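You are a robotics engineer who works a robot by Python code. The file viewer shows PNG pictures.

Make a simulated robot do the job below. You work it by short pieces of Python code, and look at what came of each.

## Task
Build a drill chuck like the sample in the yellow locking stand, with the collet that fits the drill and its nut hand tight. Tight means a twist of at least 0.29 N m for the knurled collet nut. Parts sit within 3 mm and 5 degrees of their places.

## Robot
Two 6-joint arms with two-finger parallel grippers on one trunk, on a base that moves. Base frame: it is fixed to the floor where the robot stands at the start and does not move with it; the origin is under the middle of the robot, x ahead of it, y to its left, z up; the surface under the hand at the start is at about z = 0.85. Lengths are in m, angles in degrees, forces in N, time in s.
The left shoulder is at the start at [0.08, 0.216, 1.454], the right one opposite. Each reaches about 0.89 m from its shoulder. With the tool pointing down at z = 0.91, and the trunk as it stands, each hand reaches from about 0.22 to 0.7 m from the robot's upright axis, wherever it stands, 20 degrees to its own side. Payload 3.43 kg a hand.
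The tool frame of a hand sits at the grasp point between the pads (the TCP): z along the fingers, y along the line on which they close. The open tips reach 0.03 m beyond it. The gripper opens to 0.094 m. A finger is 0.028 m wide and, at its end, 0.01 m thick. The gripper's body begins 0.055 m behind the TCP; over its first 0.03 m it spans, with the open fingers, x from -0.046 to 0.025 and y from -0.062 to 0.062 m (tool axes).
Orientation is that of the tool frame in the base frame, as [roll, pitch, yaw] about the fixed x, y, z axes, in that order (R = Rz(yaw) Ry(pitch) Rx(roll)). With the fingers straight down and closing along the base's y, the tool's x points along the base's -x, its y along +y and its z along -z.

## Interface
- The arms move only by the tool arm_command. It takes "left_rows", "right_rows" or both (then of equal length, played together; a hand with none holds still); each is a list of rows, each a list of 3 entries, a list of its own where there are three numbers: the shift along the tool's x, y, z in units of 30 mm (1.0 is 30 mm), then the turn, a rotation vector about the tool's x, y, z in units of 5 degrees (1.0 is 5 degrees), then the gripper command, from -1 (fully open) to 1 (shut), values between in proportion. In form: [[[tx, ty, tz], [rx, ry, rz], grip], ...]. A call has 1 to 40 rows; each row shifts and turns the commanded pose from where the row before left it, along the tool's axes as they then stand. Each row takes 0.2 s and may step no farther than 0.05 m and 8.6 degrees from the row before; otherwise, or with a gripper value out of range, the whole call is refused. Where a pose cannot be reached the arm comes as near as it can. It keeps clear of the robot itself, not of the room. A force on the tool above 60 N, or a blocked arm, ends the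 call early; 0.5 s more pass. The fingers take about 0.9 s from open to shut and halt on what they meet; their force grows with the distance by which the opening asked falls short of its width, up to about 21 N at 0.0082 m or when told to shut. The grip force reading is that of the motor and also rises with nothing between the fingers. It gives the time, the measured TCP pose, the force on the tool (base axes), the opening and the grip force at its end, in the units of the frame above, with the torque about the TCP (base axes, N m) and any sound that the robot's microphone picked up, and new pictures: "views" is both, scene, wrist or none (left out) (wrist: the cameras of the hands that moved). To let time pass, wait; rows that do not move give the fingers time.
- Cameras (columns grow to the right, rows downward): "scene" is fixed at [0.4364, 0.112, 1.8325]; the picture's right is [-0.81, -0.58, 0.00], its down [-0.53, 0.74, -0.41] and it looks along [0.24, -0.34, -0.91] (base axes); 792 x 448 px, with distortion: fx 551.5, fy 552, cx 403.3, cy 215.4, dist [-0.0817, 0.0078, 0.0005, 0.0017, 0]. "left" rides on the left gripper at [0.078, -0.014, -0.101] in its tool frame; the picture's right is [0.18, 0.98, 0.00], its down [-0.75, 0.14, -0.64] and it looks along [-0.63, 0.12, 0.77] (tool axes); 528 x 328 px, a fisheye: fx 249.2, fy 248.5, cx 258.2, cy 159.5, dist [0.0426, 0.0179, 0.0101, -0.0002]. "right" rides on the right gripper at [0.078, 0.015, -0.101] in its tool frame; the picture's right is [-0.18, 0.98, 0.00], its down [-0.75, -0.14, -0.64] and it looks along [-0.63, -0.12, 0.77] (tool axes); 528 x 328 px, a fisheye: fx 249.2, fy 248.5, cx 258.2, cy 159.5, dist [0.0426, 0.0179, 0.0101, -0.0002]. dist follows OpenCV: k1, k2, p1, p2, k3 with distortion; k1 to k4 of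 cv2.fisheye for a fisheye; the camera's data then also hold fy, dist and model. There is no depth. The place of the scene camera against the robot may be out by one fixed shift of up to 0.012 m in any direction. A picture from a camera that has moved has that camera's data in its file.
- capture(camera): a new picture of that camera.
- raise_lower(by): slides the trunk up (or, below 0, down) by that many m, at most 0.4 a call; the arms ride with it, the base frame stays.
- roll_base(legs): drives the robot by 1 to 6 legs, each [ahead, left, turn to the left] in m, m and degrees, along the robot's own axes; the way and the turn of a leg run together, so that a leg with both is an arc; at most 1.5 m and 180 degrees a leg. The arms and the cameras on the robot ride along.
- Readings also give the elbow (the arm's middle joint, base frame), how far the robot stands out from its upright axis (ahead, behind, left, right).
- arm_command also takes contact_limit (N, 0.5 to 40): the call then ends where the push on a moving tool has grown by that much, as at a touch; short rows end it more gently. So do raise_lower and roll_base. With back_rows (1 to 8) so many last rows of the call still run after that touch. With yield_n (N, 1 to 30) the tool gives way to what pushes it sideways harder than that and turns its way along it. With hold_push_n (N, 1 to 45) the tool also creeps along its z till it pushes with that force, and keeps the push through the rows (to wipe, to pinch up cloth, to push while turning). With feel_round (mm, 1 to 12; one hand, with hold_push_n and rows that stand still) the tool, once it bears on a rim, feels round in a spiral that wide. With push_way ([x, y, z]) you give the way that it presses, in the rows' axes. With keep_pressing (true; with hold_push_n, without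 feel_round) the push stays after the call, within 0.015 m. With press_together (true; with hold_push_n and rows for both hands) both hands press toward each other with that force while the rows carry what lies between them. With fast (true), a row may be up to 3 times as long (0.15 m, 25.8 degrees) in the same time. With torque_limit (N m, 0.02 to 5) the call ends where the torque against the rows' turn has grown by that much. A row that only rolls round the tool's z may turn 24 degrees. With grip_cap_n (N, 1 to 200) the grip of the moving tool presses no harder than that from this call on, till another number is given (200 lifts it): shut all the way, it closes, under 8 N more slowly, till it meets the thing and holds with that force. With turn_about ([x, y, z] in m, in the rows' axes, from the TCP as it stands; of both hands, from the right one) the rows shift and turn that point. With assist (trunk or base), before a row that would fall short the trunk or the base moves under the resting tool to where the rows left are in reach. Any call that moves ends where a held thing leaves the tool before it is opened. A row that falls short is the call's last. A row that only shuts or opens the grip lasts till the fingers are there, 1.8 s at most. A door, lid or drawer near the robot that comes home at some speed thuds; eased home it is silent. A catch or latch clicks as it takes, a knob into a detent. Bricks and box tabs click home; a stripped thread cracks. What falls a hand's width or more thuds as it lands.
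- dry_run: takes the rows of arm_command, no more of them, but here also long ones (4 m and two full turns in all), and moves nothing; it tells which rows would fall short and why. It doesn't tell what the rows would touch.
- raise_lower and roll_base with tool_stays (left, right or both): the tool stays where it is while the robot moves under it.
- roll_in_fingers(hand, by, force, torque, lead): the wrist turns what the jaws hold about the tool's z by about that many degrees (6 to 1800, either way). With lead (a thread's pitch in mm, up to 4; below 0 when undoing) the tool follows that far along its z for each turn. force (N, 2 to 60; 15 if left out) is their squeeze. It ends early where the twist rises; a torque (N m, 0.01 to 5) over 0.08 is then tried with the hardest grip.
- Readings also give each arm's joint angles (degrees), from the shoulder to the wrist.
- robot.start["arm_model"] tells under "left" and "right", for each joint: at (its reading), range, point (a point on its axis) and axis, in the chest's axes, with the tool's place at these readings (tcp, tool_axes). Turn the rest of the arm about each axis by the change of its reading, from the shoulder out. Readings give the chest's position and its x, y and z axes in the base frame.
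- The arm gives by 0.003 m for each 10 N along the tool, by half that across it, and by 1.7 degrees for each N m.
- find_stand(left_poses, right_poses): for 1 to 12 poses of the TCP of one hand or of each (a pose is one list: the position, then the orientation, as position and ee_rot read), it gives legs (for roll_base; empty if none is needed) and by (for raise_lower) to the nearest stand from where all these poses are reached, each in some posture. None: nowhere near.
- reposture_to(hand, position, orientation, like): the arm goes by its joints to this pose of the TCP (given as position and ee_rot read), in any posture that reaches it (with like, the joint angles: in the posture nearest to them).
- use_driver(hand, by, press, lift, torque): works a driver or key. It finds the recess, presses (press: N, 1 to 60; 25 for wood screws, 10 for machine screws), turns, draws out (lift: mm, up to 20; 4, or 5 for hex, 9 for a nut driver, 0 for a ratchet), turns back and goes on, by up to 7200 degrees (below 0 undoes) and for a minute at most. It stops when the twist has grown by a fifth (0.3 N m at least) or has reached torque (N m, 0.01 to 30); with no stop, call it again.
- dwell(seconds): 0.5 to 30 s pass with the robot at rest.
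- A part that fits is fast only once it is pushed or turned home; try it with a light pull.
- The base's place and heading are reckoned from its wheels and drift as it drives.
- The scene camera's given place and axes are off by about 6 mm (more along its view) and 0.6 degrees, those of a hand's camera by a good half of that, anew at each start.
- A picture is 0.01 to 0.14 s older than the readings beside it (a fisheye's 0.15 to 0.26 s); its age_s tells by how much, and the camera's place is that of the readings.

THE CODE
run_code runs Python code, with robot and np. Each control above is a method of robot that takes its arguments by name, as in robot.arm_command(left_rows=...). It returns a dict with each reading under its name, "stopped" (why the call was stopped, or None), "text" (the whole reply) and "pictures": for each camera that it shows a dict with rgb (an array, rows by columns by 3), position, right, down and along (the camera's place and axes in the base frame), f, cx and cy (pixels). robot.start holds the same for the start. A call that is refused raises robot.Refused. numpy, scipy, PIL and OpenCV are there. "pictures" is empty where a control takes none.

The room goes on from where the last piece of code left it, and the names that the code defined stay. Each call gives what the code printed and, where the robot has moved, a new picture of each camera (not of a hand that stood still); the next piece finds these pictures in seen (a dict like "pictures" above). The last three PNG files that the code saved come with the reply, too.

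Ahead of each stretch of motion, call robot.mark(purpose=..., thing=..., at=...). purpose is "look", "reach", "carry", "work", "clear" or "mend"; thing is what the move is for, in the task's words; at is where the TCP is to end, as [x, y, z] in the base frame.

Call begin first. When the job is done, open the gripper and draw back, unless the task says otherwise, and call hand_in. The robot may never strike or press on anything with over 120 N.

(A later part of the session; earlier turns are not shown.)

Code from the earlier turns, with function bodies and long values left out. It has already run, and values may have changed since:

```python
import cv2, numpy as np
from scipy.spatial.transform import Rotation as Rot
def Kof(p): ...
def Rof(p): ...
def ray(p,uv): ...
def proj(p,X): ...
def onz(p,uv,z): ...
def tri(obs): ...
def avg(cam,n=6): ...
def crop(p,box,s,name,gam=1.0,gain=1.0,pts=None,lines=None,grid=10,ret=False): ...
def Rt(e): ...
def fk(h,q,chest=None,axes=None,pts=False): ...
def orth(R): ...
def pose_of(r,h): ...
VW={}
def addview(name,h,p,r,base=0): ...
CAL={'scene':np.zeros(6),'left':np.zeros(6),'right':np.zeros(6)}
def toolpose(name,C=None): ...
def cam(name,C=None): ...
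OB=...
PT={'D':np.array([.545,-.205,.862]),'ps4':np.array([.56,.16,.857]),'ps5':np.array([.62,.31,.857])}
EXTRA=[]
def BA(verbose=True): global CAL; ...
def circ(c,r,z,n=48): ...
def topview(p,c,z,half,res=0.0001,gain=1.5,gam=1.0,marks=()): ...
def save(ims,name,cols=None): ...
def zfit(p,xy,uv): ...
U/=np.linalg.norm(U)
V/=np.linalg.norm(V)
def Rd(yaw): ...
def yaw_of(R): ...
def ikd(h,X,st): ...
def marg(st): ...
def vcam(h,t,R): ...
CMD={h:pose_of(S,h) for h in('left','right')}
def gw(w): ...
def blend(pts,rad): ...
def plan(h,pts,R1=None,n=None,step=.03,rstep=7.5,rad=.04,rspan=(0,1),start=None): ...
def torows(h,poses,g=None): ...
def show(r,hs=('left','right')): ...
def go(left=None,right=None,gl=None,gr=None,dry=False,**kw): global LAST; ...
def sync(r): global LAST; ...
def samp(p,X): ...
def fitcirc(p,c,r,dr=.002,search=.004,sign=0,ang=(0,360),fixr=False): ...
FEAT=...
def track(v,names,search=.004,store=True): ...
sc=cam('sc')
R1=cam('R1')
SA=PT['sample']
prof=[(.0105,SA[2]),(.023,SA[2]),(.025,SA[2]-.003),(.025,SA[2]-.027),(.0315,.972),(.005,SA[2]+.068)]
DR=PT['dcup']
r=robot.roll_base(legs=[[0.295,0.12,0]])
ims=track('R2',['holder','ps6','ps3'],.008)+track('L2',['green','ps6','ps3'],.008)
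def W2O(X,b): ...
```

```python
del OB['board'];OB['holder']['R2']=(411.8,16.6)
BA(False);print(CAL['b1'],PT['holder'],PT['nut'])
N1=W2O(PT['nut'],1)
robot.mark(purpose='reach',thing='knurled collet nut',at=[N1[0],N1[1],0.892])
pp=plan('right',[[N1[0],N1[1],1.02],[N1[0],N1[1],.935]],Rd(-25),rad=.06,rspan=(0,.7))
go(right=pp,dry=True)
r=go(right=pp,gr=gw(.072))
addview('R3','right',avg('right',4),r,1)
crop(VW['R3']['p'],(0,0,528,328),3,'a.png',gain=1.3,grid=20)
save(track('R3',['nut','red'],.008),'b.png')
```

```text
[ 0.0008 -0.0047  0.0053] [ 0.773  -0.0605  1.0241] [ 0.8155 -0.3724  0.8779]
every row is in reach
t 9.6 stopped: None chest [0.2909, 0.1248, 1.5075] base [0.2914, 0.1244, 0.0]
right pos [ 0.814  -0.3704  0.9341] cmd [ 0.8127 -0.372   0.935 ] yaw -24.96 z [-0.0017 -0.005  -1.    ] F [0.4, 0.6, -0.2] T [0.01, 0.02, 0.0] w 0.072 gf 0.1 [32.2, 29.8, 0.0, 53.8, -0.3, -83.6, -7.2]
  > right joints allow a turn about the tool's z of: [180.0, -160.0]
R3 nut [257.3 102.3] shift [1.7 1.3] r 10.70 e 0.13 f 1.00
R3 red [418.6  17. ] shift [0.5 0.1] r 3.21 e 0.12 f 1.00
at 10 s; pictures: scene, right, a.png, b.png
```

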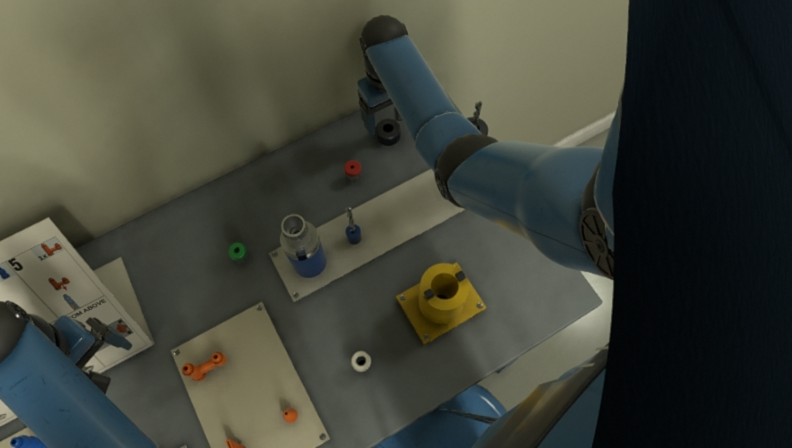

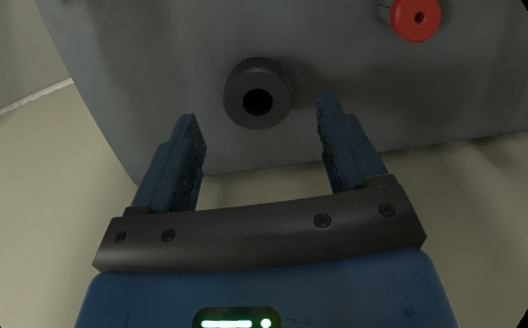

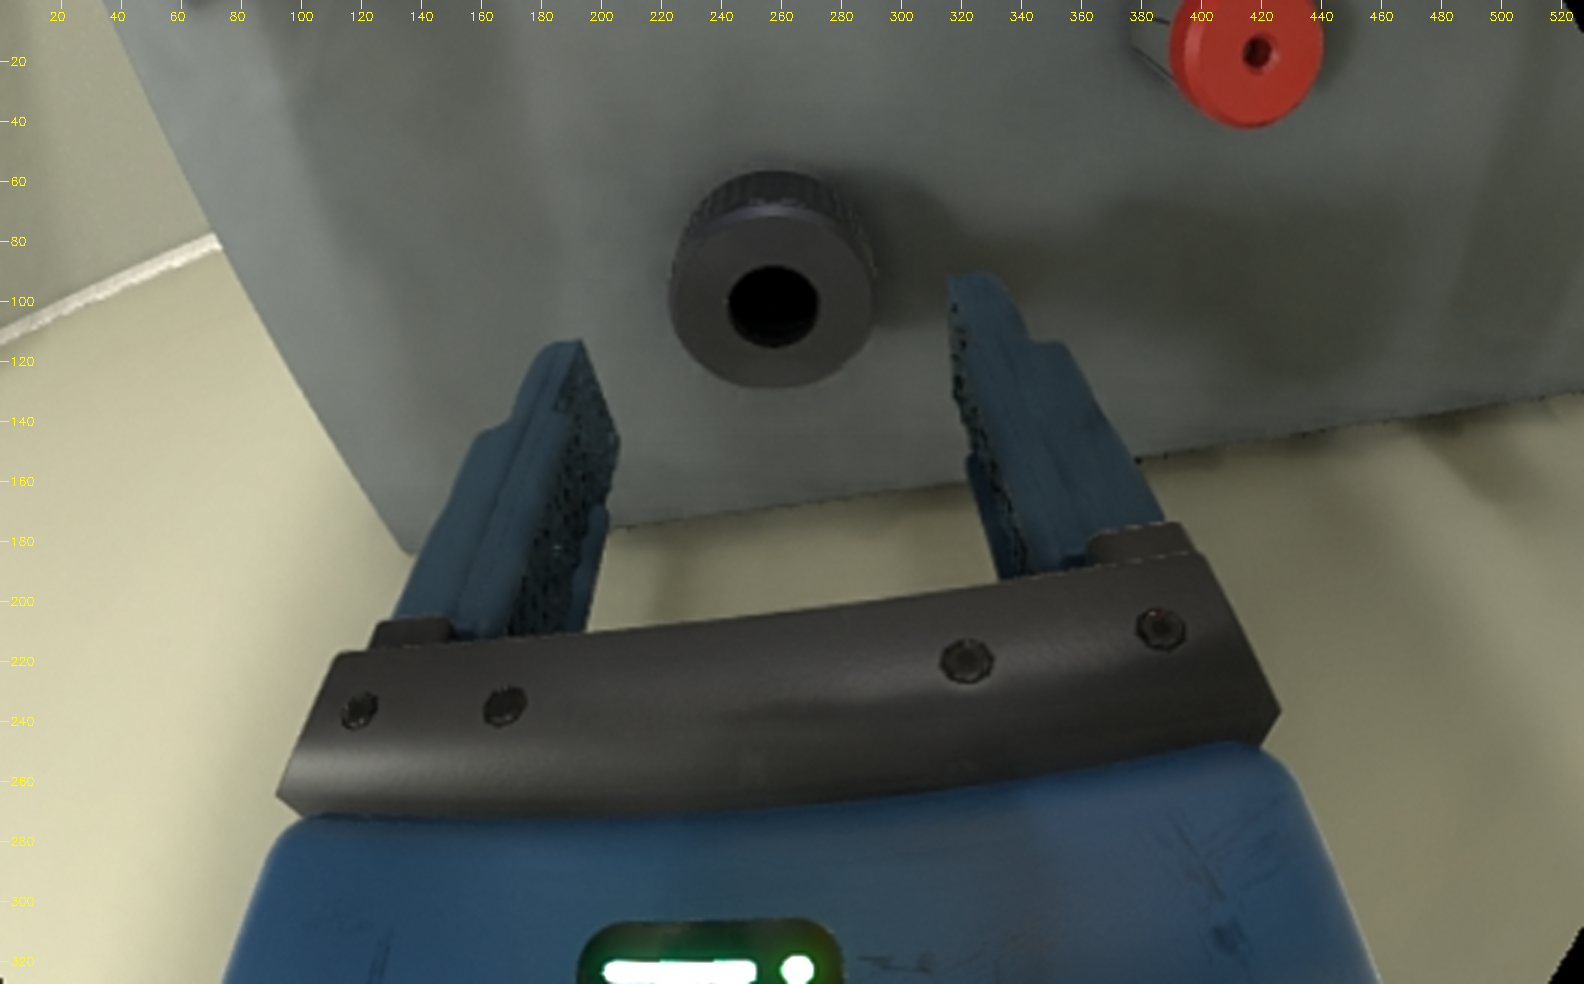

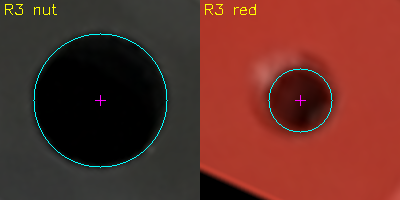

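```python
OB['red']['R3']=(419.2,17.0)
BA(False);print(CAL,PT['nut'],PT['red'])
def intool(v,X):
    t,R=toolpose(v);return R.T@(np.array(X)-t)
p=cam('R3');c=PT['nut'];print(intool('R3',c),toolpose('R3')[0]-c,fitcirc(p,c,.0105,search=0,sign=1))
crop(p,(210,45,305,140),10,'a.png',gain=2,lines=[proj(p,circ(c,r_,c[2]-dz)) for r_,dz in[(.0105,0),(.025,.003),(.025,.027)]])
```

```text
{'scene': array([-0.0087,  0.0124, -0.0095,  0.0022,  0.002 ,  0.0086]), 'left': array([ 0.0006,  0.0011,  0.0024, -0.0003, -0.0043,  0.0037]), 'right': array([ 0.    , -0.0002,  0.0008, -0.0054,  0.0053, -0.0001]), 'fing': array([-0.0003,  0.0007, -0.0006]), 'vL0': array([-0.0002,  0.0002,  0.0001,  0.    ,  0.0001, -0.    ]), 'vR0': array([ 0.0001, -0.0001,  0.0001,  0.0001, -0.0001, -0.0001]), 'vR1': array([ 0.0001,  0.0002, -0.0002, -0.    , -0.    ,  0.    ]), 'vL1': array([-0.    , -0.0004,  0.0002, -0.0002, -0.    , -0.0001]), 'vR2': array([ 0.    , -0.0001, -0.0001,  0.    , -0.    ,  0.0001]), 'b1': array([ 0.0005, -0.0033,  0.0038]), 'vL2': array([ 0.0001,  0.0001, -0.0001,  0.0001, -0.    ,  0.0001]), 'vR3': array([-0.0001, -0.0001,  0.    ,  0.    ,  0.    , -0.    ])} [ 0.8152 -0.3705  0.88  ] [ 0.8152 -0.2525  0.8896]
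[0.0006 0.0004 0.0539] [ 0.0006 -0.0003  0.0539] (array([ 0.8153, -0.3705,  0.88  ]), np.float64(0.010522292207142313), np.float64(0.17861253456822535), np.float64(1.0))
at 10 s; pictures: a.png
```

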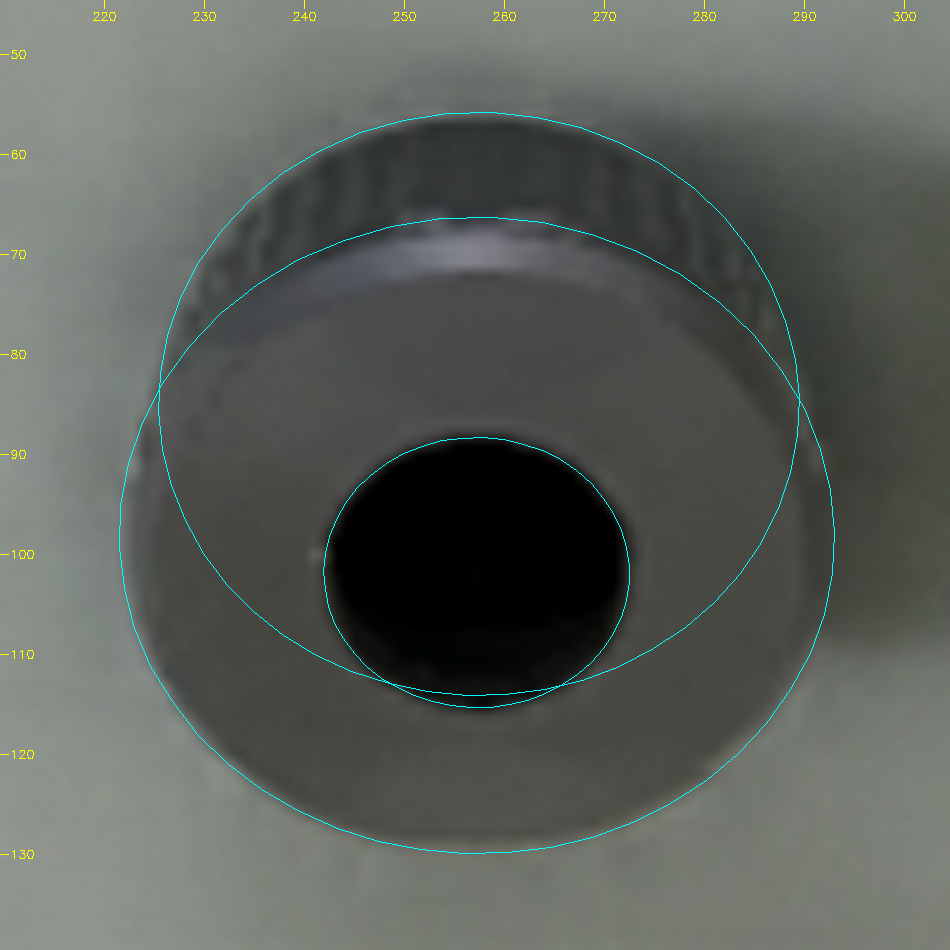

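```python
t,R=CMD['right'];tg=t+R@np.array([.0004,.0003,.036])
robot.mark(purpose='reach',thing='knurled collet nut',at=tg.tolist())
pp=plan('right',[tg],n=4)
r=go(right=pp+[pp[-1]],gr=[gw(.072),gw(.068),gw(.064),gw(.06),1])
addview('R4','right',avg('right',4),r,1)
p=cam('R4');c=fitcirc(p,PT['nut'],.0105,sign=1);print(c,intool('R4',c[0]),fitcirc(p,c[0]-[0,0,.027],.0245,search=0,ang=(110,200)))
crop(p,(180,60,340,200),7,'a.png',gain=2,lines=[proj(p,circ(c[0],r_,c[0][2]-dz)) for r_,dz in[(.0105,0),(.0243,.003),(.0243,.027)]])
```

```text
t 12.5 stopped: None chest [0.2912, 0.1245, 1.5074] base [0.2914, 0.1244, 0.0]
right pos [ 0.8136 -0.3719  0.8983] cmd [ 0.8125 -0.3716  0.899 ] yaw -24.77 z [-0.001   0.0005 -1.    ] F [-0.5, -1.0, -0.7] T [-0.03, 0.02, 0.0] w 0.0501 gf 20.5 [32.4, 32.7, 0.0, 42.3, -0.1, -75.0, -7.5]
  > right joints allow a turn about the tool's z of: [180.0, -160.0]
(array([ 0.8163, -0.3725,  0.88  ]), np.float64(0.010686470439210703), np.float64(0.11207565443373042), np.float64(1.0)) [-0.0009  0.      0.0182] (array([ 0.8152, -0.3717,  0.853 ]), np.float64(0.023906659194415612), np.float64(0.10214407133963226), np.float64(0.9333333333333333))
at 13 s; pictures: scene, right, a.png
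```

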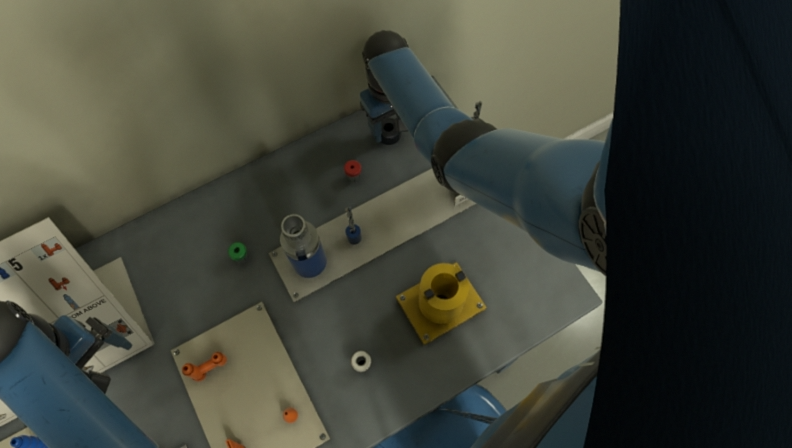

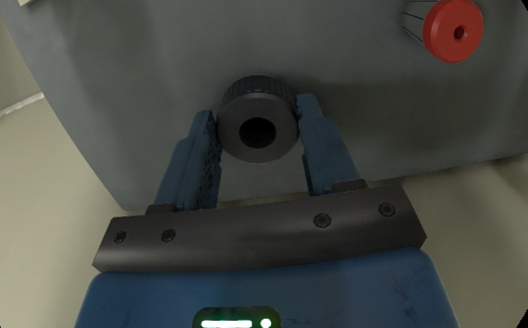

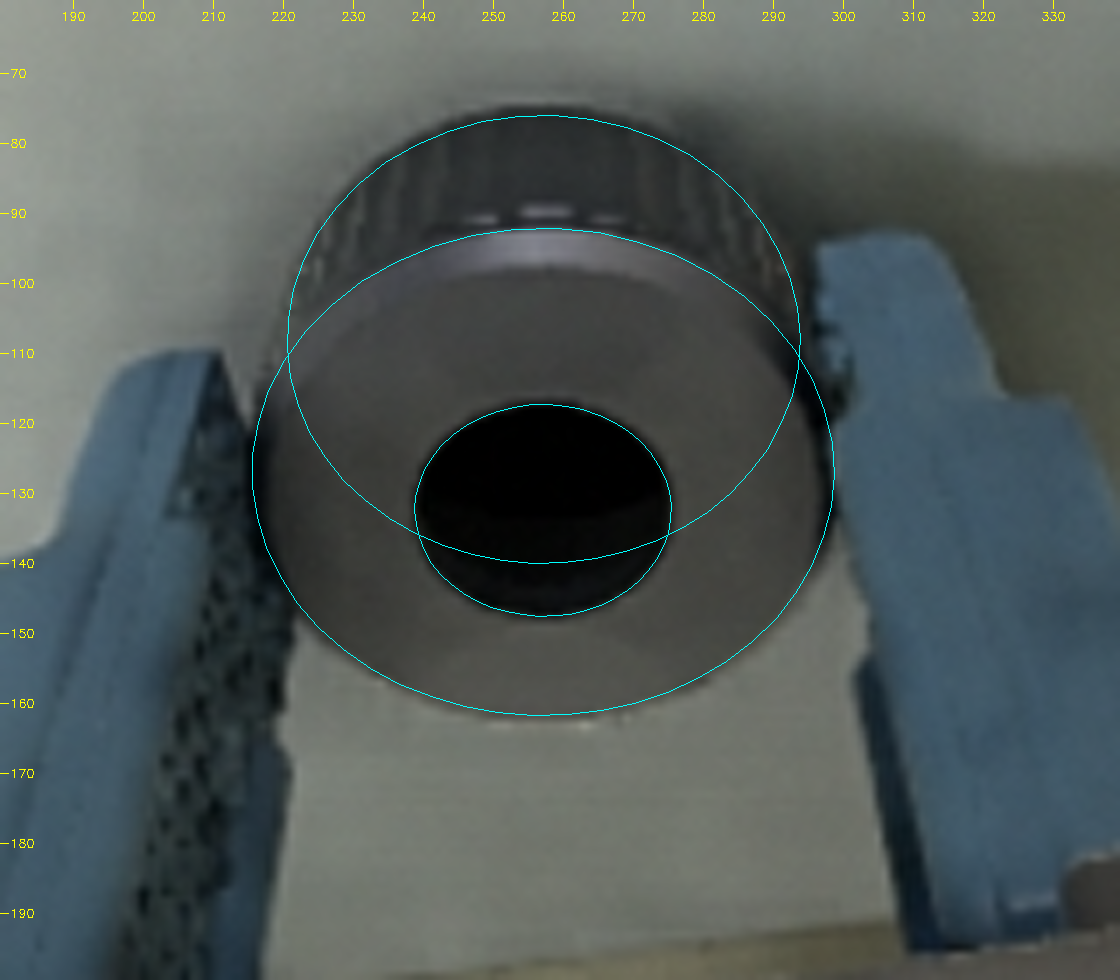

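```python
NUT_T=intool('R4',c[0])
H=PT['holder'];ST=PT['stand'];DR=PT['dcup'];G=PT['green'];SA=PT['sample']
def tb(X): return np.array([X[:2]@U,X[:2]@V])
for n in('stand','holder','dcup','green','sample'):print(n,PT[n],tb(PT[n]))
stF=(*(0.115*U+0.545*V),-77,1.5065);print(stF)
for h,n,X in[('left','hold',[*H[:2],1.008]),('left','holdup',[*H[:2],1.105]),('left','stand',[*ST[:2],1.128]),('left','standlow',[*ST[:2],1.015]),('left','green',[*G[:2],.912]),('left','drill',[*DR[:2],.96]),('right','stand',[*ST[:2],1.175]),('right','standlow',[*ST[:2],1.06])]:
    print(h,n,np.array(ikd(h,X,stF),float))
def Rz2(a): a=np.radians(a);return np.array([[np.cos(a),-np.sin(a)],[np.sin(a),np.cos(a)]])
b0=np.array([.2914,.1244]);th=np.radians(stF[2]);chord=np.array(stF[:2])-b0
leg=Rz2(-stF[2]/2)@chord*(th/2)/np.sin(th/2);print('leg',leg)
def arc(s):
    a=th*max(s,1e-6);return b0+Rz2(np.degrees(a/2))@leg*s*np.sin(a/2)/(a/2),np.degrees(a)
lrob=Rz2(-stF[2])@(H[:2]-stF[:2]);print('holder in robot',lrob,'stand',Rz2(-stF[2])@(ST[:2]-stF[:2]))
rrob=np.array([.60,-.15])
for s in np.linspace(0,1,11):
    b,a=arc(s);print(round(s,1),'axis',tb(b),'L',tb(b+Rz2(a)@lrob),'R',tb(b+Rz2(a)@rrob),'lobeR',tb(b+Rz2(a-60)@[.335,0]),'lobeL',tb(b+Rz2(a+60)@[.335,0]))
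print('leg',tb(np.array([.333,-.269])))
W=np.r_[np.array(stF[:2])+Rz2(stF[2])@rrob,1.09];print(W)
for yw in(-77,-60,-45,-30,-15,60,80):
    print(yw,proj(vcam('right',W,Rd(yw)),[[*ST[:2],z] for z in(.955,1.0,1.04,1.08,1.12)]).round().tolist())
```

```text
stand [ 0.5294 -0.1351  0.9553] [0.5375 0.098 ]
holder [ 0.773  -0.0603  1.0238] [0.7278 0.2675]
dcup [ 0.7336 -0.1466  0.888 ] [0.7279 0.1726]
green [0.8841 0.0067 0.8896] [0.8007 0.3747]
sample [ 0.6303 -0.3684  1.0399] [ 0.7265 -0.072 ]
(np.float64(0.33177180059537315), np.float64(0.4474119715985525), -77, 1.5065)
left hold [  0.524    0.6006  28.2727  69.8079 -98.0806 -65.9954]
left holdup [   0.524     0.5597   31.0344   82.859  -113.8934  -65.9954]
left stand [   0.5543    0.5808   37.1278   76.4177 -113.5456  -93.1446]
left standlow [  0.5543   0.624   34.243   60.99   -95.2331 -93.1446]
left green [  0.524    0.6529  31.3041  47.2655 -78.5697 -51.7797]
left drill [  0.5911   0.6827  50.7037  19.8226 -70.5263 -72.9098]
right stand [   0.6003    0.6135   47.778    65.1159 -112.8938  -49.4907]
right standlow [  0.6003   0.6471  44.5447  50.4289 -94.9736 -49.4907]
leg [-0.1829  0.3   ]
holder in robot [0.594  0.3157] stand [0.612  0.0616]
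0.0 axis [0.213  0.2346] L [0.6212 0.7692] R [0.8209 0.3484] lobeR [0.4862 0.0407] lobeL [0.2443 0.5681]
0.1 axis [0.1853 0.2561] L [0.6615 0.7312] R [0.8029 0.2875] lobeR [0.43   0.0274] lobeL [0.2609 0.5824]
0.2 axis [0.1607 0.2812] L [0.6962 0.6882] R [0.777  0.2295] lobeR [0.3726 0.0217] lobeL [0.2794 0.5944]
0.3 axis [0.1396 0.3093] L [0.7249 0.6409] R [0.7435 0.1755] lobeR [0.3149 0.0238] lobeL [0.2993 0.6038]
0.4 axis [0.1226 0.34  ] L [0.747  0.5902] R [0.703  0.1265] lobeR [0.258  0.0336] lobeL [0.3202 0.6105]
0.5 axis [0.1098 0.3727] L [0.7621 0.537 ] R [0.6564 0.0833] lobeR [0.2029 0.0509] lobeL [0.3419 0.6142]
0.6 axis [0.1015 0.4068] L [0.7699 0.4822] R [0.6044 0.0468] lobeR [0.1507 0.0754] lobeL [0.3639 0.6151]
0.7 axis [0.0978 0.4417] L [0.7704 0.4269] R [0.548  0.0176] lobeR [0.1022 0.1067] lobeL [0.3858 0.613 ]
0.8 axis [0.0989 0.4768] L [0.7634 0.372 ] R [ 0.4882 -0.0038] lobeR [0.0583 0.1443] lobeL [0.4072 0.6079]
0.9 axis [0.1047 0.5114] L [0.7491 0.3185] R [ 0.426 -0.017] lobeR [0.0199 0.1873] lobeL [0.4277 0.6001]
1.0 axis [0.115 0.545] L [0.7278 0.2675] R [ 0.3627 -0.0217] lobeR [-0.0124  0.2352] lobeL [0.447  0.5896]
leg [ 0.4148 -0.1057]
[ 0.3206 -0.171   1.09  ]
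-77 [[449.0, 57.0], [476.0, 73.0], [506.0, 92.0], [541.0, 117.0], [585.0, 151.0]]
-60 [[431.0, 106.0], [452.0, 127.0], [474.0, 150.0], [499.0, 178.0], [528.0, 214.0]]
-45 [[406.0, 141.0], [422.0, 164.0], [439.0, 189.0], [457.0, 218.0], [477.0, 254.0]]
-30 [[376.0, 168.0], [388.0, 192.0], [400.0, 218.0], [413.0, 247.0], [426.0, 282.0]]
-15 [[343.0, 188.0], [351.0, 213.0], [359.0, 238.0], [367.0, 268.0], [376.0, 302.0]]
60 [[161.0, 183.0], [152.0, 208.0], [143.0, 233.0], [134.0, 263.0], [124.0, 297.0]]
80 [[119.0, 152.0], [104.0, 176.0], [90.0, 201.0], [74.0, 231.0], [56.0, 266.0]]
at 13 s; pictures: none, as the robot has not moved
```

```python
t,R=CMD['right'];rp=np.r_[b0+rrob,1.09];lp=np.r_[b0+[.567,.245],1.078]
pr=plan('right',[t+[0,0,.115],rp],Rd(22),rad=.08,rspan=(.3,1),step=.035)
pl=plan('left',[lp],Rd(30),n=len(pr))
go(pl,pr,dry=True)
robot.mark(purpose='carry',thing='knurled collet nut',at=W.tolist())
r=go(pl,pr,gl=gw(.07),gr=1)
addview('R5','right',avg('right',4),r,1);addview('L5','left',avg('left',4),r,1)
crop(VW['R5']['p'],(0,0,528,328),3,'a.png',gain=1.3,grid=20)
def nutcheck(v):
    p=cam(v);t,R=toolpose(v);c=fitcirc(p,t+R@NUT_T,.0105,sign=1);print('nut in tool',intool(v,c[0]),c[1:])
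nutcheck('R5')
```

```text
every row is in reach
t 16.3 stopped: None chest [0.291, 0.1247, 1.5074] base [0.2913, 0.1244, 0.0]
left pos [0.8587 0.3706 1.0772] cmd [0.8584 0.3694 1.078 ] yaw 29.97 z [-0.0007 -0.0004 -1.    ] F [0.4, 0.7, -0.3] T [-0.01, -0.01, 0.0] w 0.07 gf 0.2 [3.5, 24.4, 0.0, 88.7, 0.0, -113.1, 26.4]
right pos [ 0.8922 -0.0234  1.0907] cmd [ 0.8914 -0.0256  1.09  ] yaw 21.99 z [ 0.0004  0.0017 -1.    ] F [-0.4, 0.5, -1.7] T [0.0, -0.01, -0.02] w 0.0501 gf 20.9 [-7.3, 30.5, 0.0, 81.0, 0.1, -111.4, -14.6]
  > left joints allow a turn about the tool's z of: [190.0, -140.0]
  > right joints allow a turn about the tool's z of: [180.0, -150.0]
nut in tool [-0.0017 -0.0001  0.0182] (np.float64(0.010140691451097009), np.float64(0.20636745199428508), np.float64(0.65))
at 16 s; pictures: scene, right, left, a.png
```

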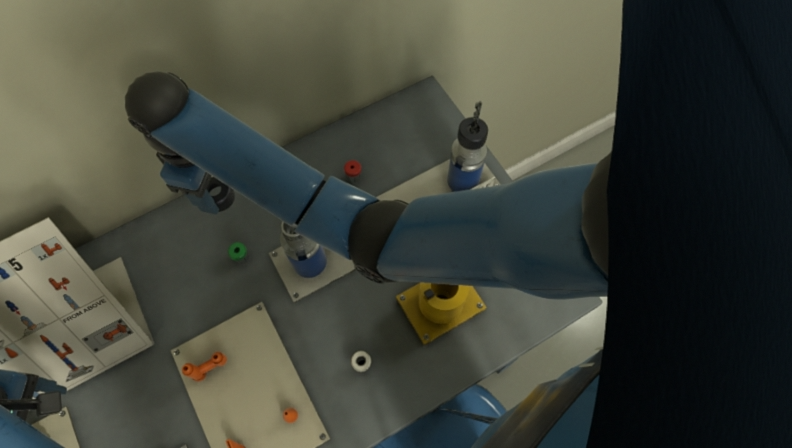

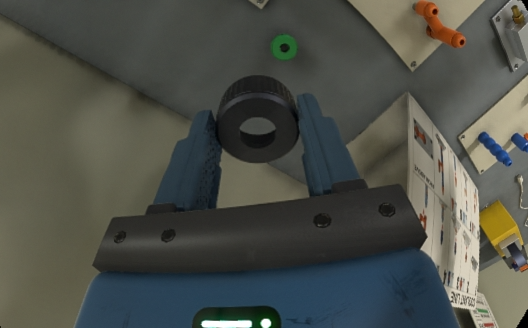

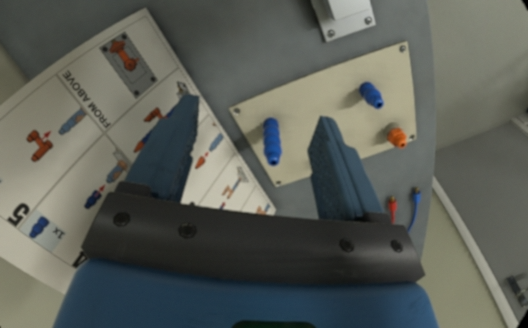

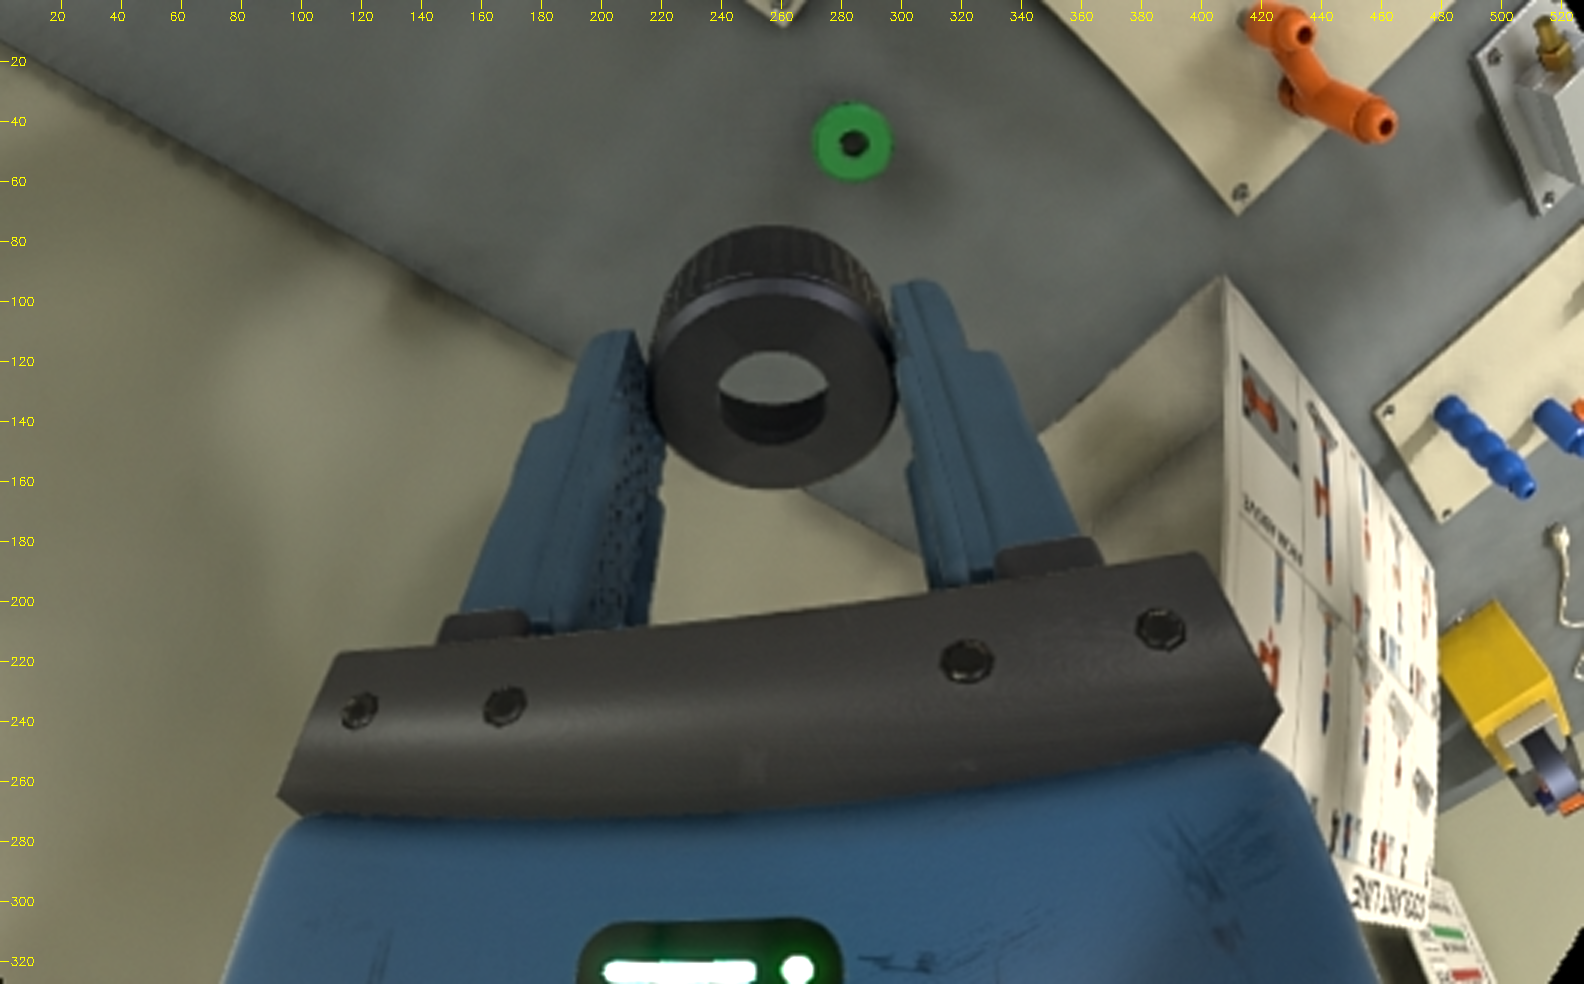

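```python
track('R5',['green','ps3']);OB['y1']['R5']=(434.5,10.8);OB['y2']['R5']=(461.5,41.7)
robot.mark(purpose='reach',thing='chuck body (tool holder)',at=[H[0],H[1],1.008])
r=robot.roll_base(legs=[[float(leg[0]),float(leg[1]),-77]]);sync(r)
addview('R6','right',avg('right',4),r,2);addview('L6','left',avg('left',4),r,2)
crop(VW['R6']['p'],(0,0,528,328),3,'a.png',gain=1.3,grid=20)
crop(VW['L6']['p'],(0,0,528,328),3,'b.png',gain=1.3,grid=20)
for v in('R6','L6'):
    print(v,{n:np.round(proj(cam(v),X)).tolist() for n,X in PT.items() if 0<proj(cam(v),X)[0]<528 and 0<proj(cam(v),X)[1]<328})
```

```text
R5 green [284.3  47.4] shift [1.3 2.2] r 5.66 e 0.13 f 1.00
R5 ps3 [413.   63.5] shift [0.2 1.2] r 4.80 e 0.14 f 1.00
t 20.1 stopped: None chest [0.3317, 0.4485, 1.5067] base [0.331, 0.4518, -77.6]
left pos [ 0.692  -0.0535  1.0769] cmd [ 0.692  -0.0535  1.0769] yaw -47.72 z [-0.0001  0.0015 -1.    ] F [0.0, 0.6, -0.9] T [0.0, 0.01, 0.02] w 0.07 gf 0.1 [3.5, 24.4, 0.0, 88.7, 0.0, -113.1, 26.4]
right pos [ 0.3135 -0.17    1.0888] cmd [ 0.3135 -0.17    1.0888] yaw -55.84 z [ 0.0035  0.0003 -1.    ] F [-0.4, 0.1, -2.8] T [0.01, 0.04, -0.01] w 0.0501 gf 21.3 [-7.2, 30.5, 0.0, 81.0, 0.2, -111.4, -14.6]
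  > cut short: leg 1
R6 {'D': [377.0, 124.0], 'A': [433.0, 88.0], 'B': [416.0, 47.0], 'C': [354.0, 89.0], 'white': [494.0, 18.0], 'stand': [428.0, 120.0], 'dcup': [466.0, 148.0], 'ps1': [512.0, 82.0], 'sign': [372.0, 190.0], 'red': [448.0, 194.0], 'nut': [411.0, 222.0], 'sample': [382.0, 277.0], 'ps6': [514.0, 116.0], 'ps7': [325.0, 198.0]}
L6 {'D': [101.0, 40.0], 'A': [174.0, 10.0], 'stand': [77.0, 5.0], 'holder': [308.0, 178.0], 'dcup': [221.0, 119.0], 'ps1': [321.0, 57.0], 'ps2': [370.0, 59.0], 'ps3': [466.0, 50.0], 'sign': [93.0, 128.0], 'green': [369.0, 137.0], 'red': [208.0, 187.0], 'nut': [167.0, 208.0], 'sample': [36.0, 224.0], 'ps6': [327.0, 116.0], 'ps7': [63.0, 126.0], 'y1': [453.0, 20.0], 'y2': [494.0, 23.0]}
at 20 s; pictures: scene, right, left, a.png, b.png
```

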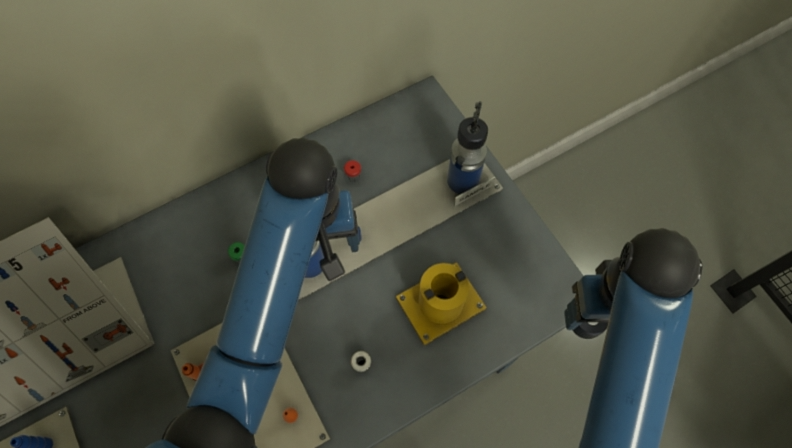

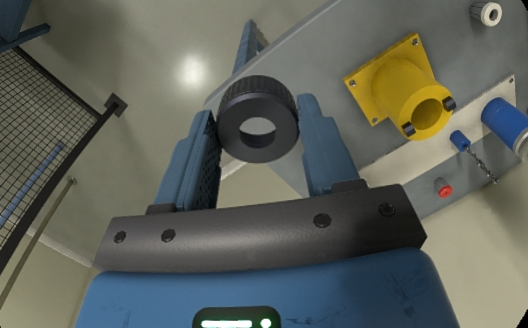

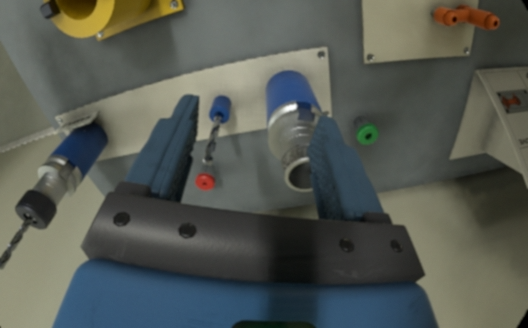

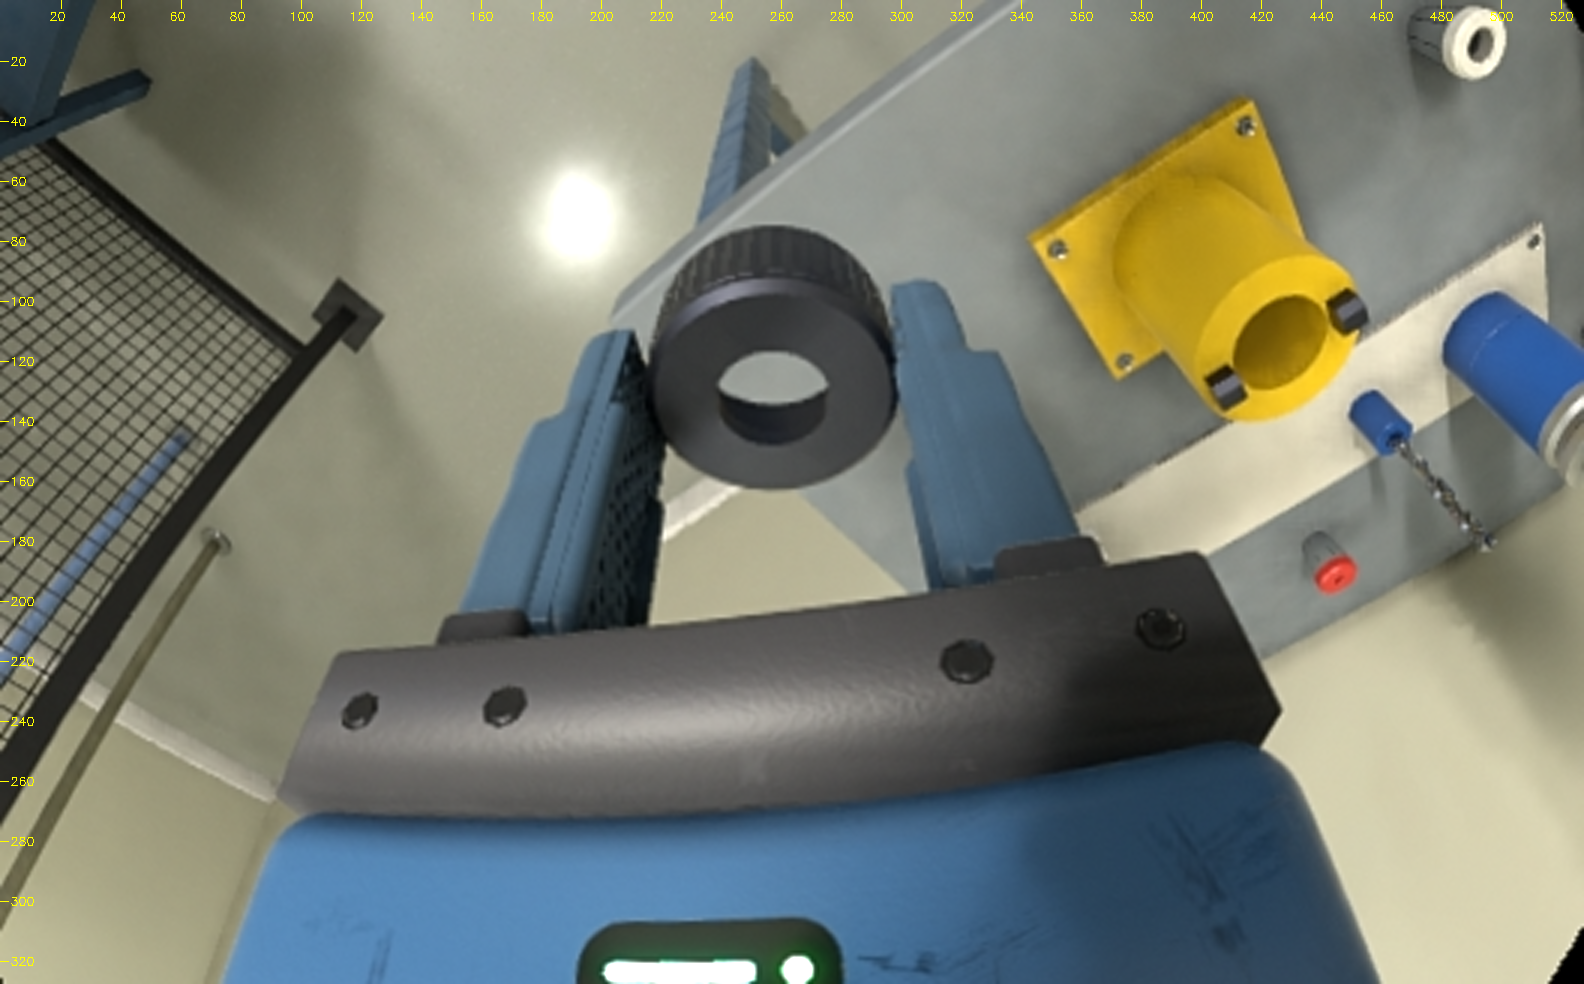

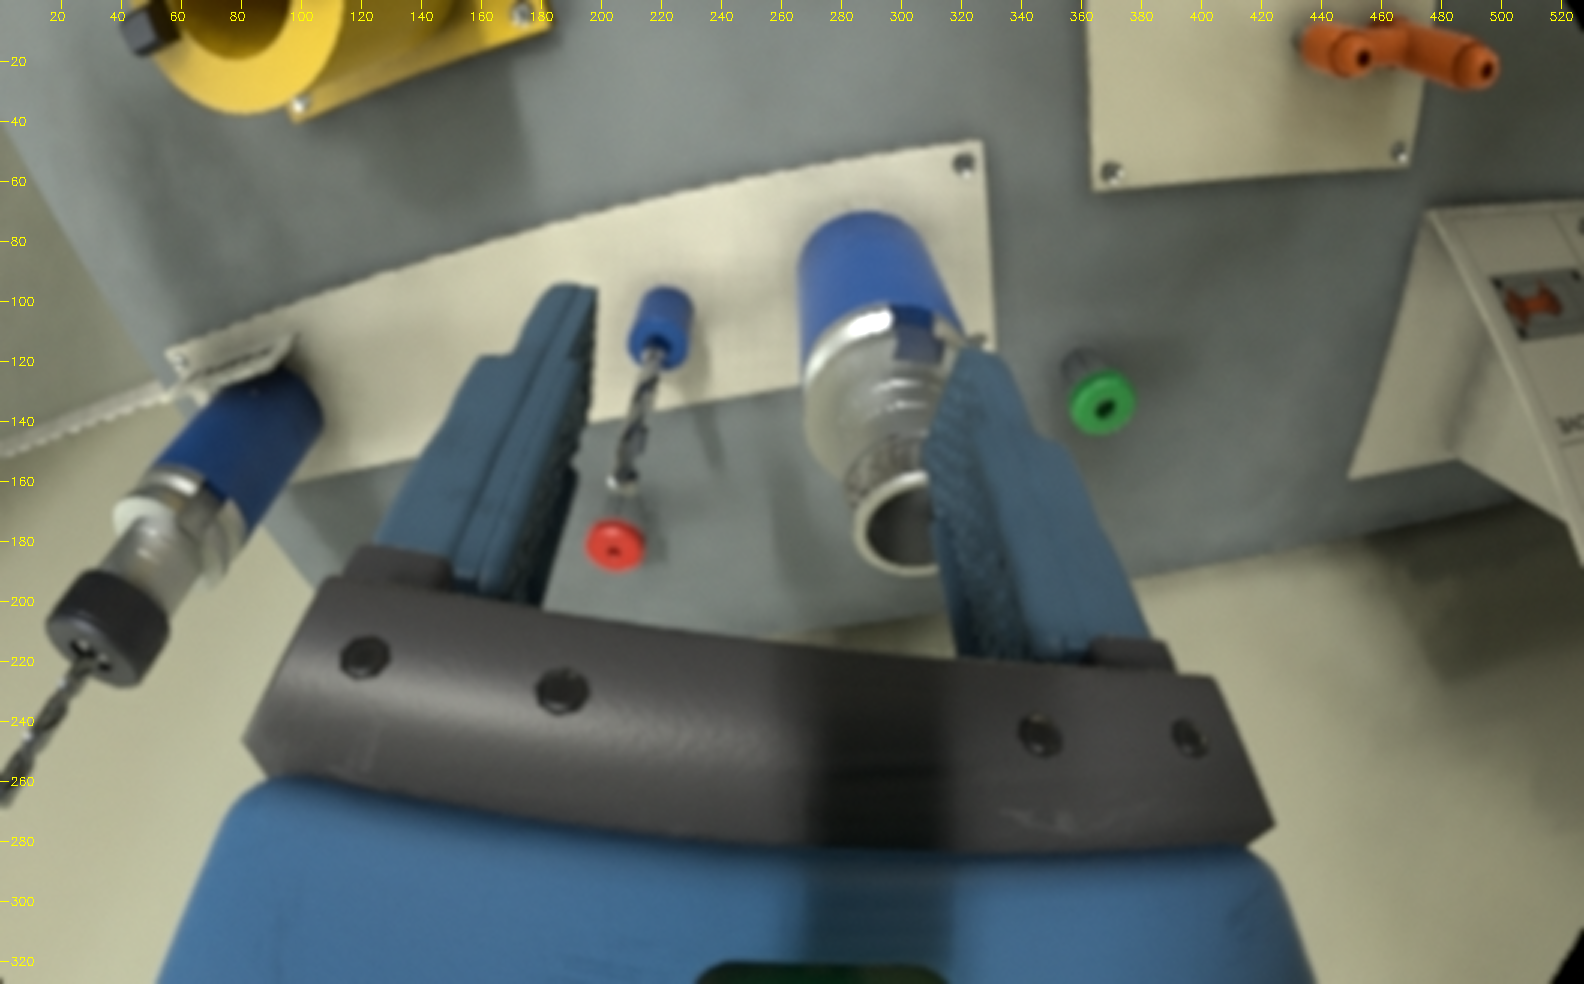

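```python
print(r['text'])
man={'R6':{'B':(414.8,41.3),'C':(352.3,82.5),'D':(374.3,120.0),'white':(493.3,14.7),'stand':(426.2,113.6),'dcup':(464.8,145.3),'ps1':(510.9,80.2),'red':(445.4,192.4)},
'L6':{'A':(173.5,4.5),'ps1':(320.9,54.2),'ps2':(370.0,57.2),'ps3':(466.2,50.5),'y1':(453.9,18.7),'y2':(495.2,22.7),'green':(368.0,135.3),'red':(204.2,183.0),'dcup':(218.3,115.2),'sample':(29.2,217.8),'ps7':(58.8,119.0)}}
for v in man:
    for n,uv in man[v].items():OB[n][v]=uv
REF=2;BA(False)
ims=track('R6',['white','stand','C'],.002)+track('L6',['green','red'],.002)
c=fitcirc(cam('L6'),PT['holder'],.016,sign=1,search=0,ang=(140,320),fixr=True);print(c);OB['holder']['L6']=tuple(proj(cam('L6'),c[0]))
BA()
H=PT['holder'];ST=PT['stand'];DR=PT['dcup'];G=PT['green'];SA=PT['sample']
def slotlines(c,a,z,w=.008,r0=.0225,r1=.0305):
    o=[]
    for aa in(a,a+180):
        Rr=Rz2(aa);o.append(np.array([[*(c[:2]+Rr@q),z] for q in[(r1,-w),(r0,-w),(r0,w),(r1,w)]]))
    return o
def holderlines(p,c,a):
    zt=c[2];L=[circ(c,.016,zt),circ(c,.0195,zt),circ(c,.0315,zt-.051),circ(c,.0315,zt-.076)]+slotlines(c,a,zt-.051)+slotlines(c,a,zt-.076)
    return [proj(p,l) for l in L]
save([crop(cam('L6'),(262,92,330,195),9,'',gain=1.3,lines=holderlines(cam('L6'),H,132.8),ret=True),crop(cam('L6'),(262,92,330,195),9,'',gain=1.3,ret=True)],'a.png')
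crop(cam('R2'),(305,0,450,65),10,'b.png',gain=1.5,lines=holderlines(cam('R2'),H,132.8))
```

```text
clock: 20.1
left_position: [0.6909, -0.0527, 1.0767]
left_ee_rot: [179.9, -0.1, 132.3]
left_ft_force: [0.0, 0.6, -0.9]
left_wrist_torque: [0.0, 0.01, 0.02]
left_gripper_width: 0.07
left_gripper_force: 0.1
left_joint angles: [3.5, 24.4, 0.0, 88.7, 0.0, -113.1, 26.4]
left_elbow: [0.6104, 0.2396, 1.1928]
right_position: [0.3127, -0.1702, 1.0877]
right_ee_rot: [179.8, 0.1, 124.1]
right_ft_force: [-0.4, 0.1, -2.8]
right_wrist_torque: [0.01, 0.04, -0.01]
right_gripper_width: 0.0501
right_gripper_force: 21.3
right_joint angles: [-7.2, 30.5, 0.0, 81.0, 0.2, -111.4, -14.6]
right_elbow: [0.2057, 0.1203, 1.2127]
trunk travel left (down, up): [-0.838, 0.002]
robot x, y, heading: [0.331, 0.4518, -77.6]
stands out: [0.651, 0.394, 0.365, 0.38]
chest position: [0.3317, 0.4485, 1.5067]
chest axes: [[0.2139, -0.9769, -0.0011], [0.9769, 0.2139, -0.0002], [0.0005, -0.001, 1.0]]
cut short: leg 1
R6 white [493.2  14.6] shift [-0.3 -0.7] r 8.18 e 0.09 f 1.00
R6 stand [426.4 114.3] shift [ 0.4 -0.2] r 22.64 e 0.12 f 0.92
R6 C [351.7  82.5] shift [-0.7 -0.1] r 4.78 e 0.10 f 1.00
L6 green [367.9 136. ] shift [ 0.9 -0.5] r 4.68 e 0.21 f 1.00
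L6 red [204.2 183.4] shift [-0.1  0.3] r 3.23 e 0.14 f 1.00
(array([ 0.7693, -0.0594,  1.0244]), 0.016, np.float64(0.08875127311727603), np.float64(0.9666666666666667))
L0 {'A': (-0.0, -0.1), 'white': (0.0, -0.2), 'holder': (0.1, 0.3), 'dcup': (-0.1, -0.2), 'ps2': (-0.0, -0.1), 'ps4': (0.2, 0.3), 'ps5': (0.2, -0.0)}
R0 {'B': (0.1, -0.1), 'C': (-0.1, 0.0), 'D': (0.0, 0.0), 'white': (-0.1, -0.1), 'stand': (0.0, -0.1), 'ps1': (-0.2, 0.1), 'ps2': (0.0, -0.1), 'ps3': (0.2, -0.2), 'sign': (0.1, 0.1), 'y1': (-0.3, 0.5)}
sc {'A': (-0.1, -0.1), 'B': (-0.1, -0.1), 'C': (0.1, 0.4), 'white': (-0.1, -0.1), 'stand': (-0.1, -0.1), 'holder': (-0.1, 0.1), 'dcup': (-0.1, -0.1), 'ps1': (0.0, 0.2), 'ps2': (-0.1, -0.2), 'ps3': (0.2, -0.2), 'sign': (0.1, 0.3), 'red': (0.2, 0.0), 'green': (-0.1, 0.0), 'nut': (-0.2, -0.0), 'ps6': (-0.0, -0.1), 'sample': (0.2, -0.2), 'y1': (0.2, 0.3), 'y2': (-0.1, 0.1)}
R1 {'D': (-0.3, 0.0), 'white': (-0.3, 0.0), 'stand': (0.1, -0.0), 'dcup': (0.2, 0.3), 'ps4': (-0.2, 0.0), 'ps5': (-0.0, -0.2), 'sign': (-0.5, 0.1), 'red': (0.2, -0.0), 'ps7': (0.2, -0.4), 'sample': (0.4, -0.0)}
L1 {'A': (-0.0, 0.0), 'white': (-0.0, -0.0), 'holder': (-0.1, 0.2), 'dcup': (-0.2, -0.2), 'ps2': (-0.2, 0.1), 'ps4': (-0.1, -0.1), 'ps5': (0.1, -0.0)}
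R2 {'holder': (-0.0, 0.3), 'ps3': (0.2, 0.0), 'ps6': (0.0, 0.1), 'y1': (-0.1, 0.1), 'y2': (0.1, -0.2)}
L2 {'ps3': (0.2, -0.0), 'green': (0.2, 0.3), 'ps6': (0.1, -0.2)}
R3 {'red': (0.0, -0.0), 'nut': (-0.1, -0.1)}
R5 {'ps3': (0.1, 0.2), 'green': (-0.5, -0.5), 'y1': (-0.1, -0.0), 'y2': (-0.1, -0.1)}
R6 {'B': (-0.0, 0.0), 'C': (0.2, 0.2), 'D': (0.0, 0.0), 'white': (0.4, -0.3), 'stand': (-0.1, 0.0), 'dcup': (-0.5, 0.2), 'ps1': (0.2, 0.0), 'red': (0.5, 0.3)}
L6 {'A': (-0.1, -0.4), 'holder': (-0.8, -0.4), 'dcup': (0.3, -0.3), 'ps1': (-0.1, 0.2), 'ps2': (-0.2, -0.1), 'ps3': (-0.2, -0.3), 'red': (-0.1, 0.4), 'green': (0.2, -0.2), 'ps7': (0.3, 0.7), 'sample': (0.1, 0.1), 'y1': (0.3, 0.1), 'y2': (0.1, 0.3)}
tips R0 [-0.7  0.2  0.4  0.1  0.5  0.   0.2 -0.9]
tips L0 [ 0.2 -0.   0.4 -0.4 -0.1 -0.2 -1.   0.9]
cost 51.16985079455904
scene [-0.0126  0.0189 -0.0083  0.0028  0.0075  0.0248]
left [ 0.0011  0.0008  0.0025 -0.0031 -0.0029  0.0024]
right [ 0.0004 -0.0004  0.0005 -0.0065  0.0063  0.0007]
fing [-0.0003  0.0008 -0.0005]
b0 [-0.0043  0.0141 -0.0176]
b1 [-0.0035  0.0092 -0.0123]
A [ 0.5846 -0.0975  0.8614] [0.8 0.8 1.5]
B [ 0.5106 -0.0617  0.8614] [0.7 0.7 1.5]
C [ 0.4617 -0.1627  0.8614] [0.7 0.8 1.5]
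D [ 0.5355 -0.1984  0.8614] [0.8 0.8 1.5]
white [0.5768 0.0387 0.8897] [0.7 0.7 1.4]
stand [ 0.5227 -0.1301  0.9554] [0.7 0.7 1.4]
holder [ 0.7682 -0.0597  1.0243] [0.8 0.7 1.3]
dcup [ 0.7271 -0.1451  0.8885] [0.9 0.8 1.5]
ps1 [0.7491 0.0064 0.8558] [0.9 0.8 1.5]
ps2 [0.7894 0.0625 0.8562] [0.9 0.8 1.5]
ps3 [0.8599 0.2086 0.8562] [1.1 0.9 1.5]
ps4 [0.562  0.1719 0.8562] [0.9 0.8 1.5]
ps5 [0.6327 0.318  0.8562] [1.1 0.9 1.5]
sign [ 0.6051 -0.3086  0.8894] [1.  1.  1.7]
red [ 0.8069 -0.2527  0.8896] [1.  1.  1.4]
green [0.8809 0.0059 0.8897] [1.  0.9 1.4]
nut [ 0.8052 -0.3711  0.8798] [1.7 1.7 3.5]
ps6 [ 0.8326 -0.0335  0.8558] [1.  0.9 1.5]
ps7 [ 0.5558 -0.3906  0.8558] [1.  1.2 1.6]
sample [ 0.6195 -0.3658  1.0397] [0.9 1.1 1.5]
y1 [0.7803 0.1735 0.8992] [1.  0.9 1.6]
y2 [0.8005 0.2151 0.921 ] [1.  0.9 1.6]
at 20 s; pictures: a.png, b.png
```

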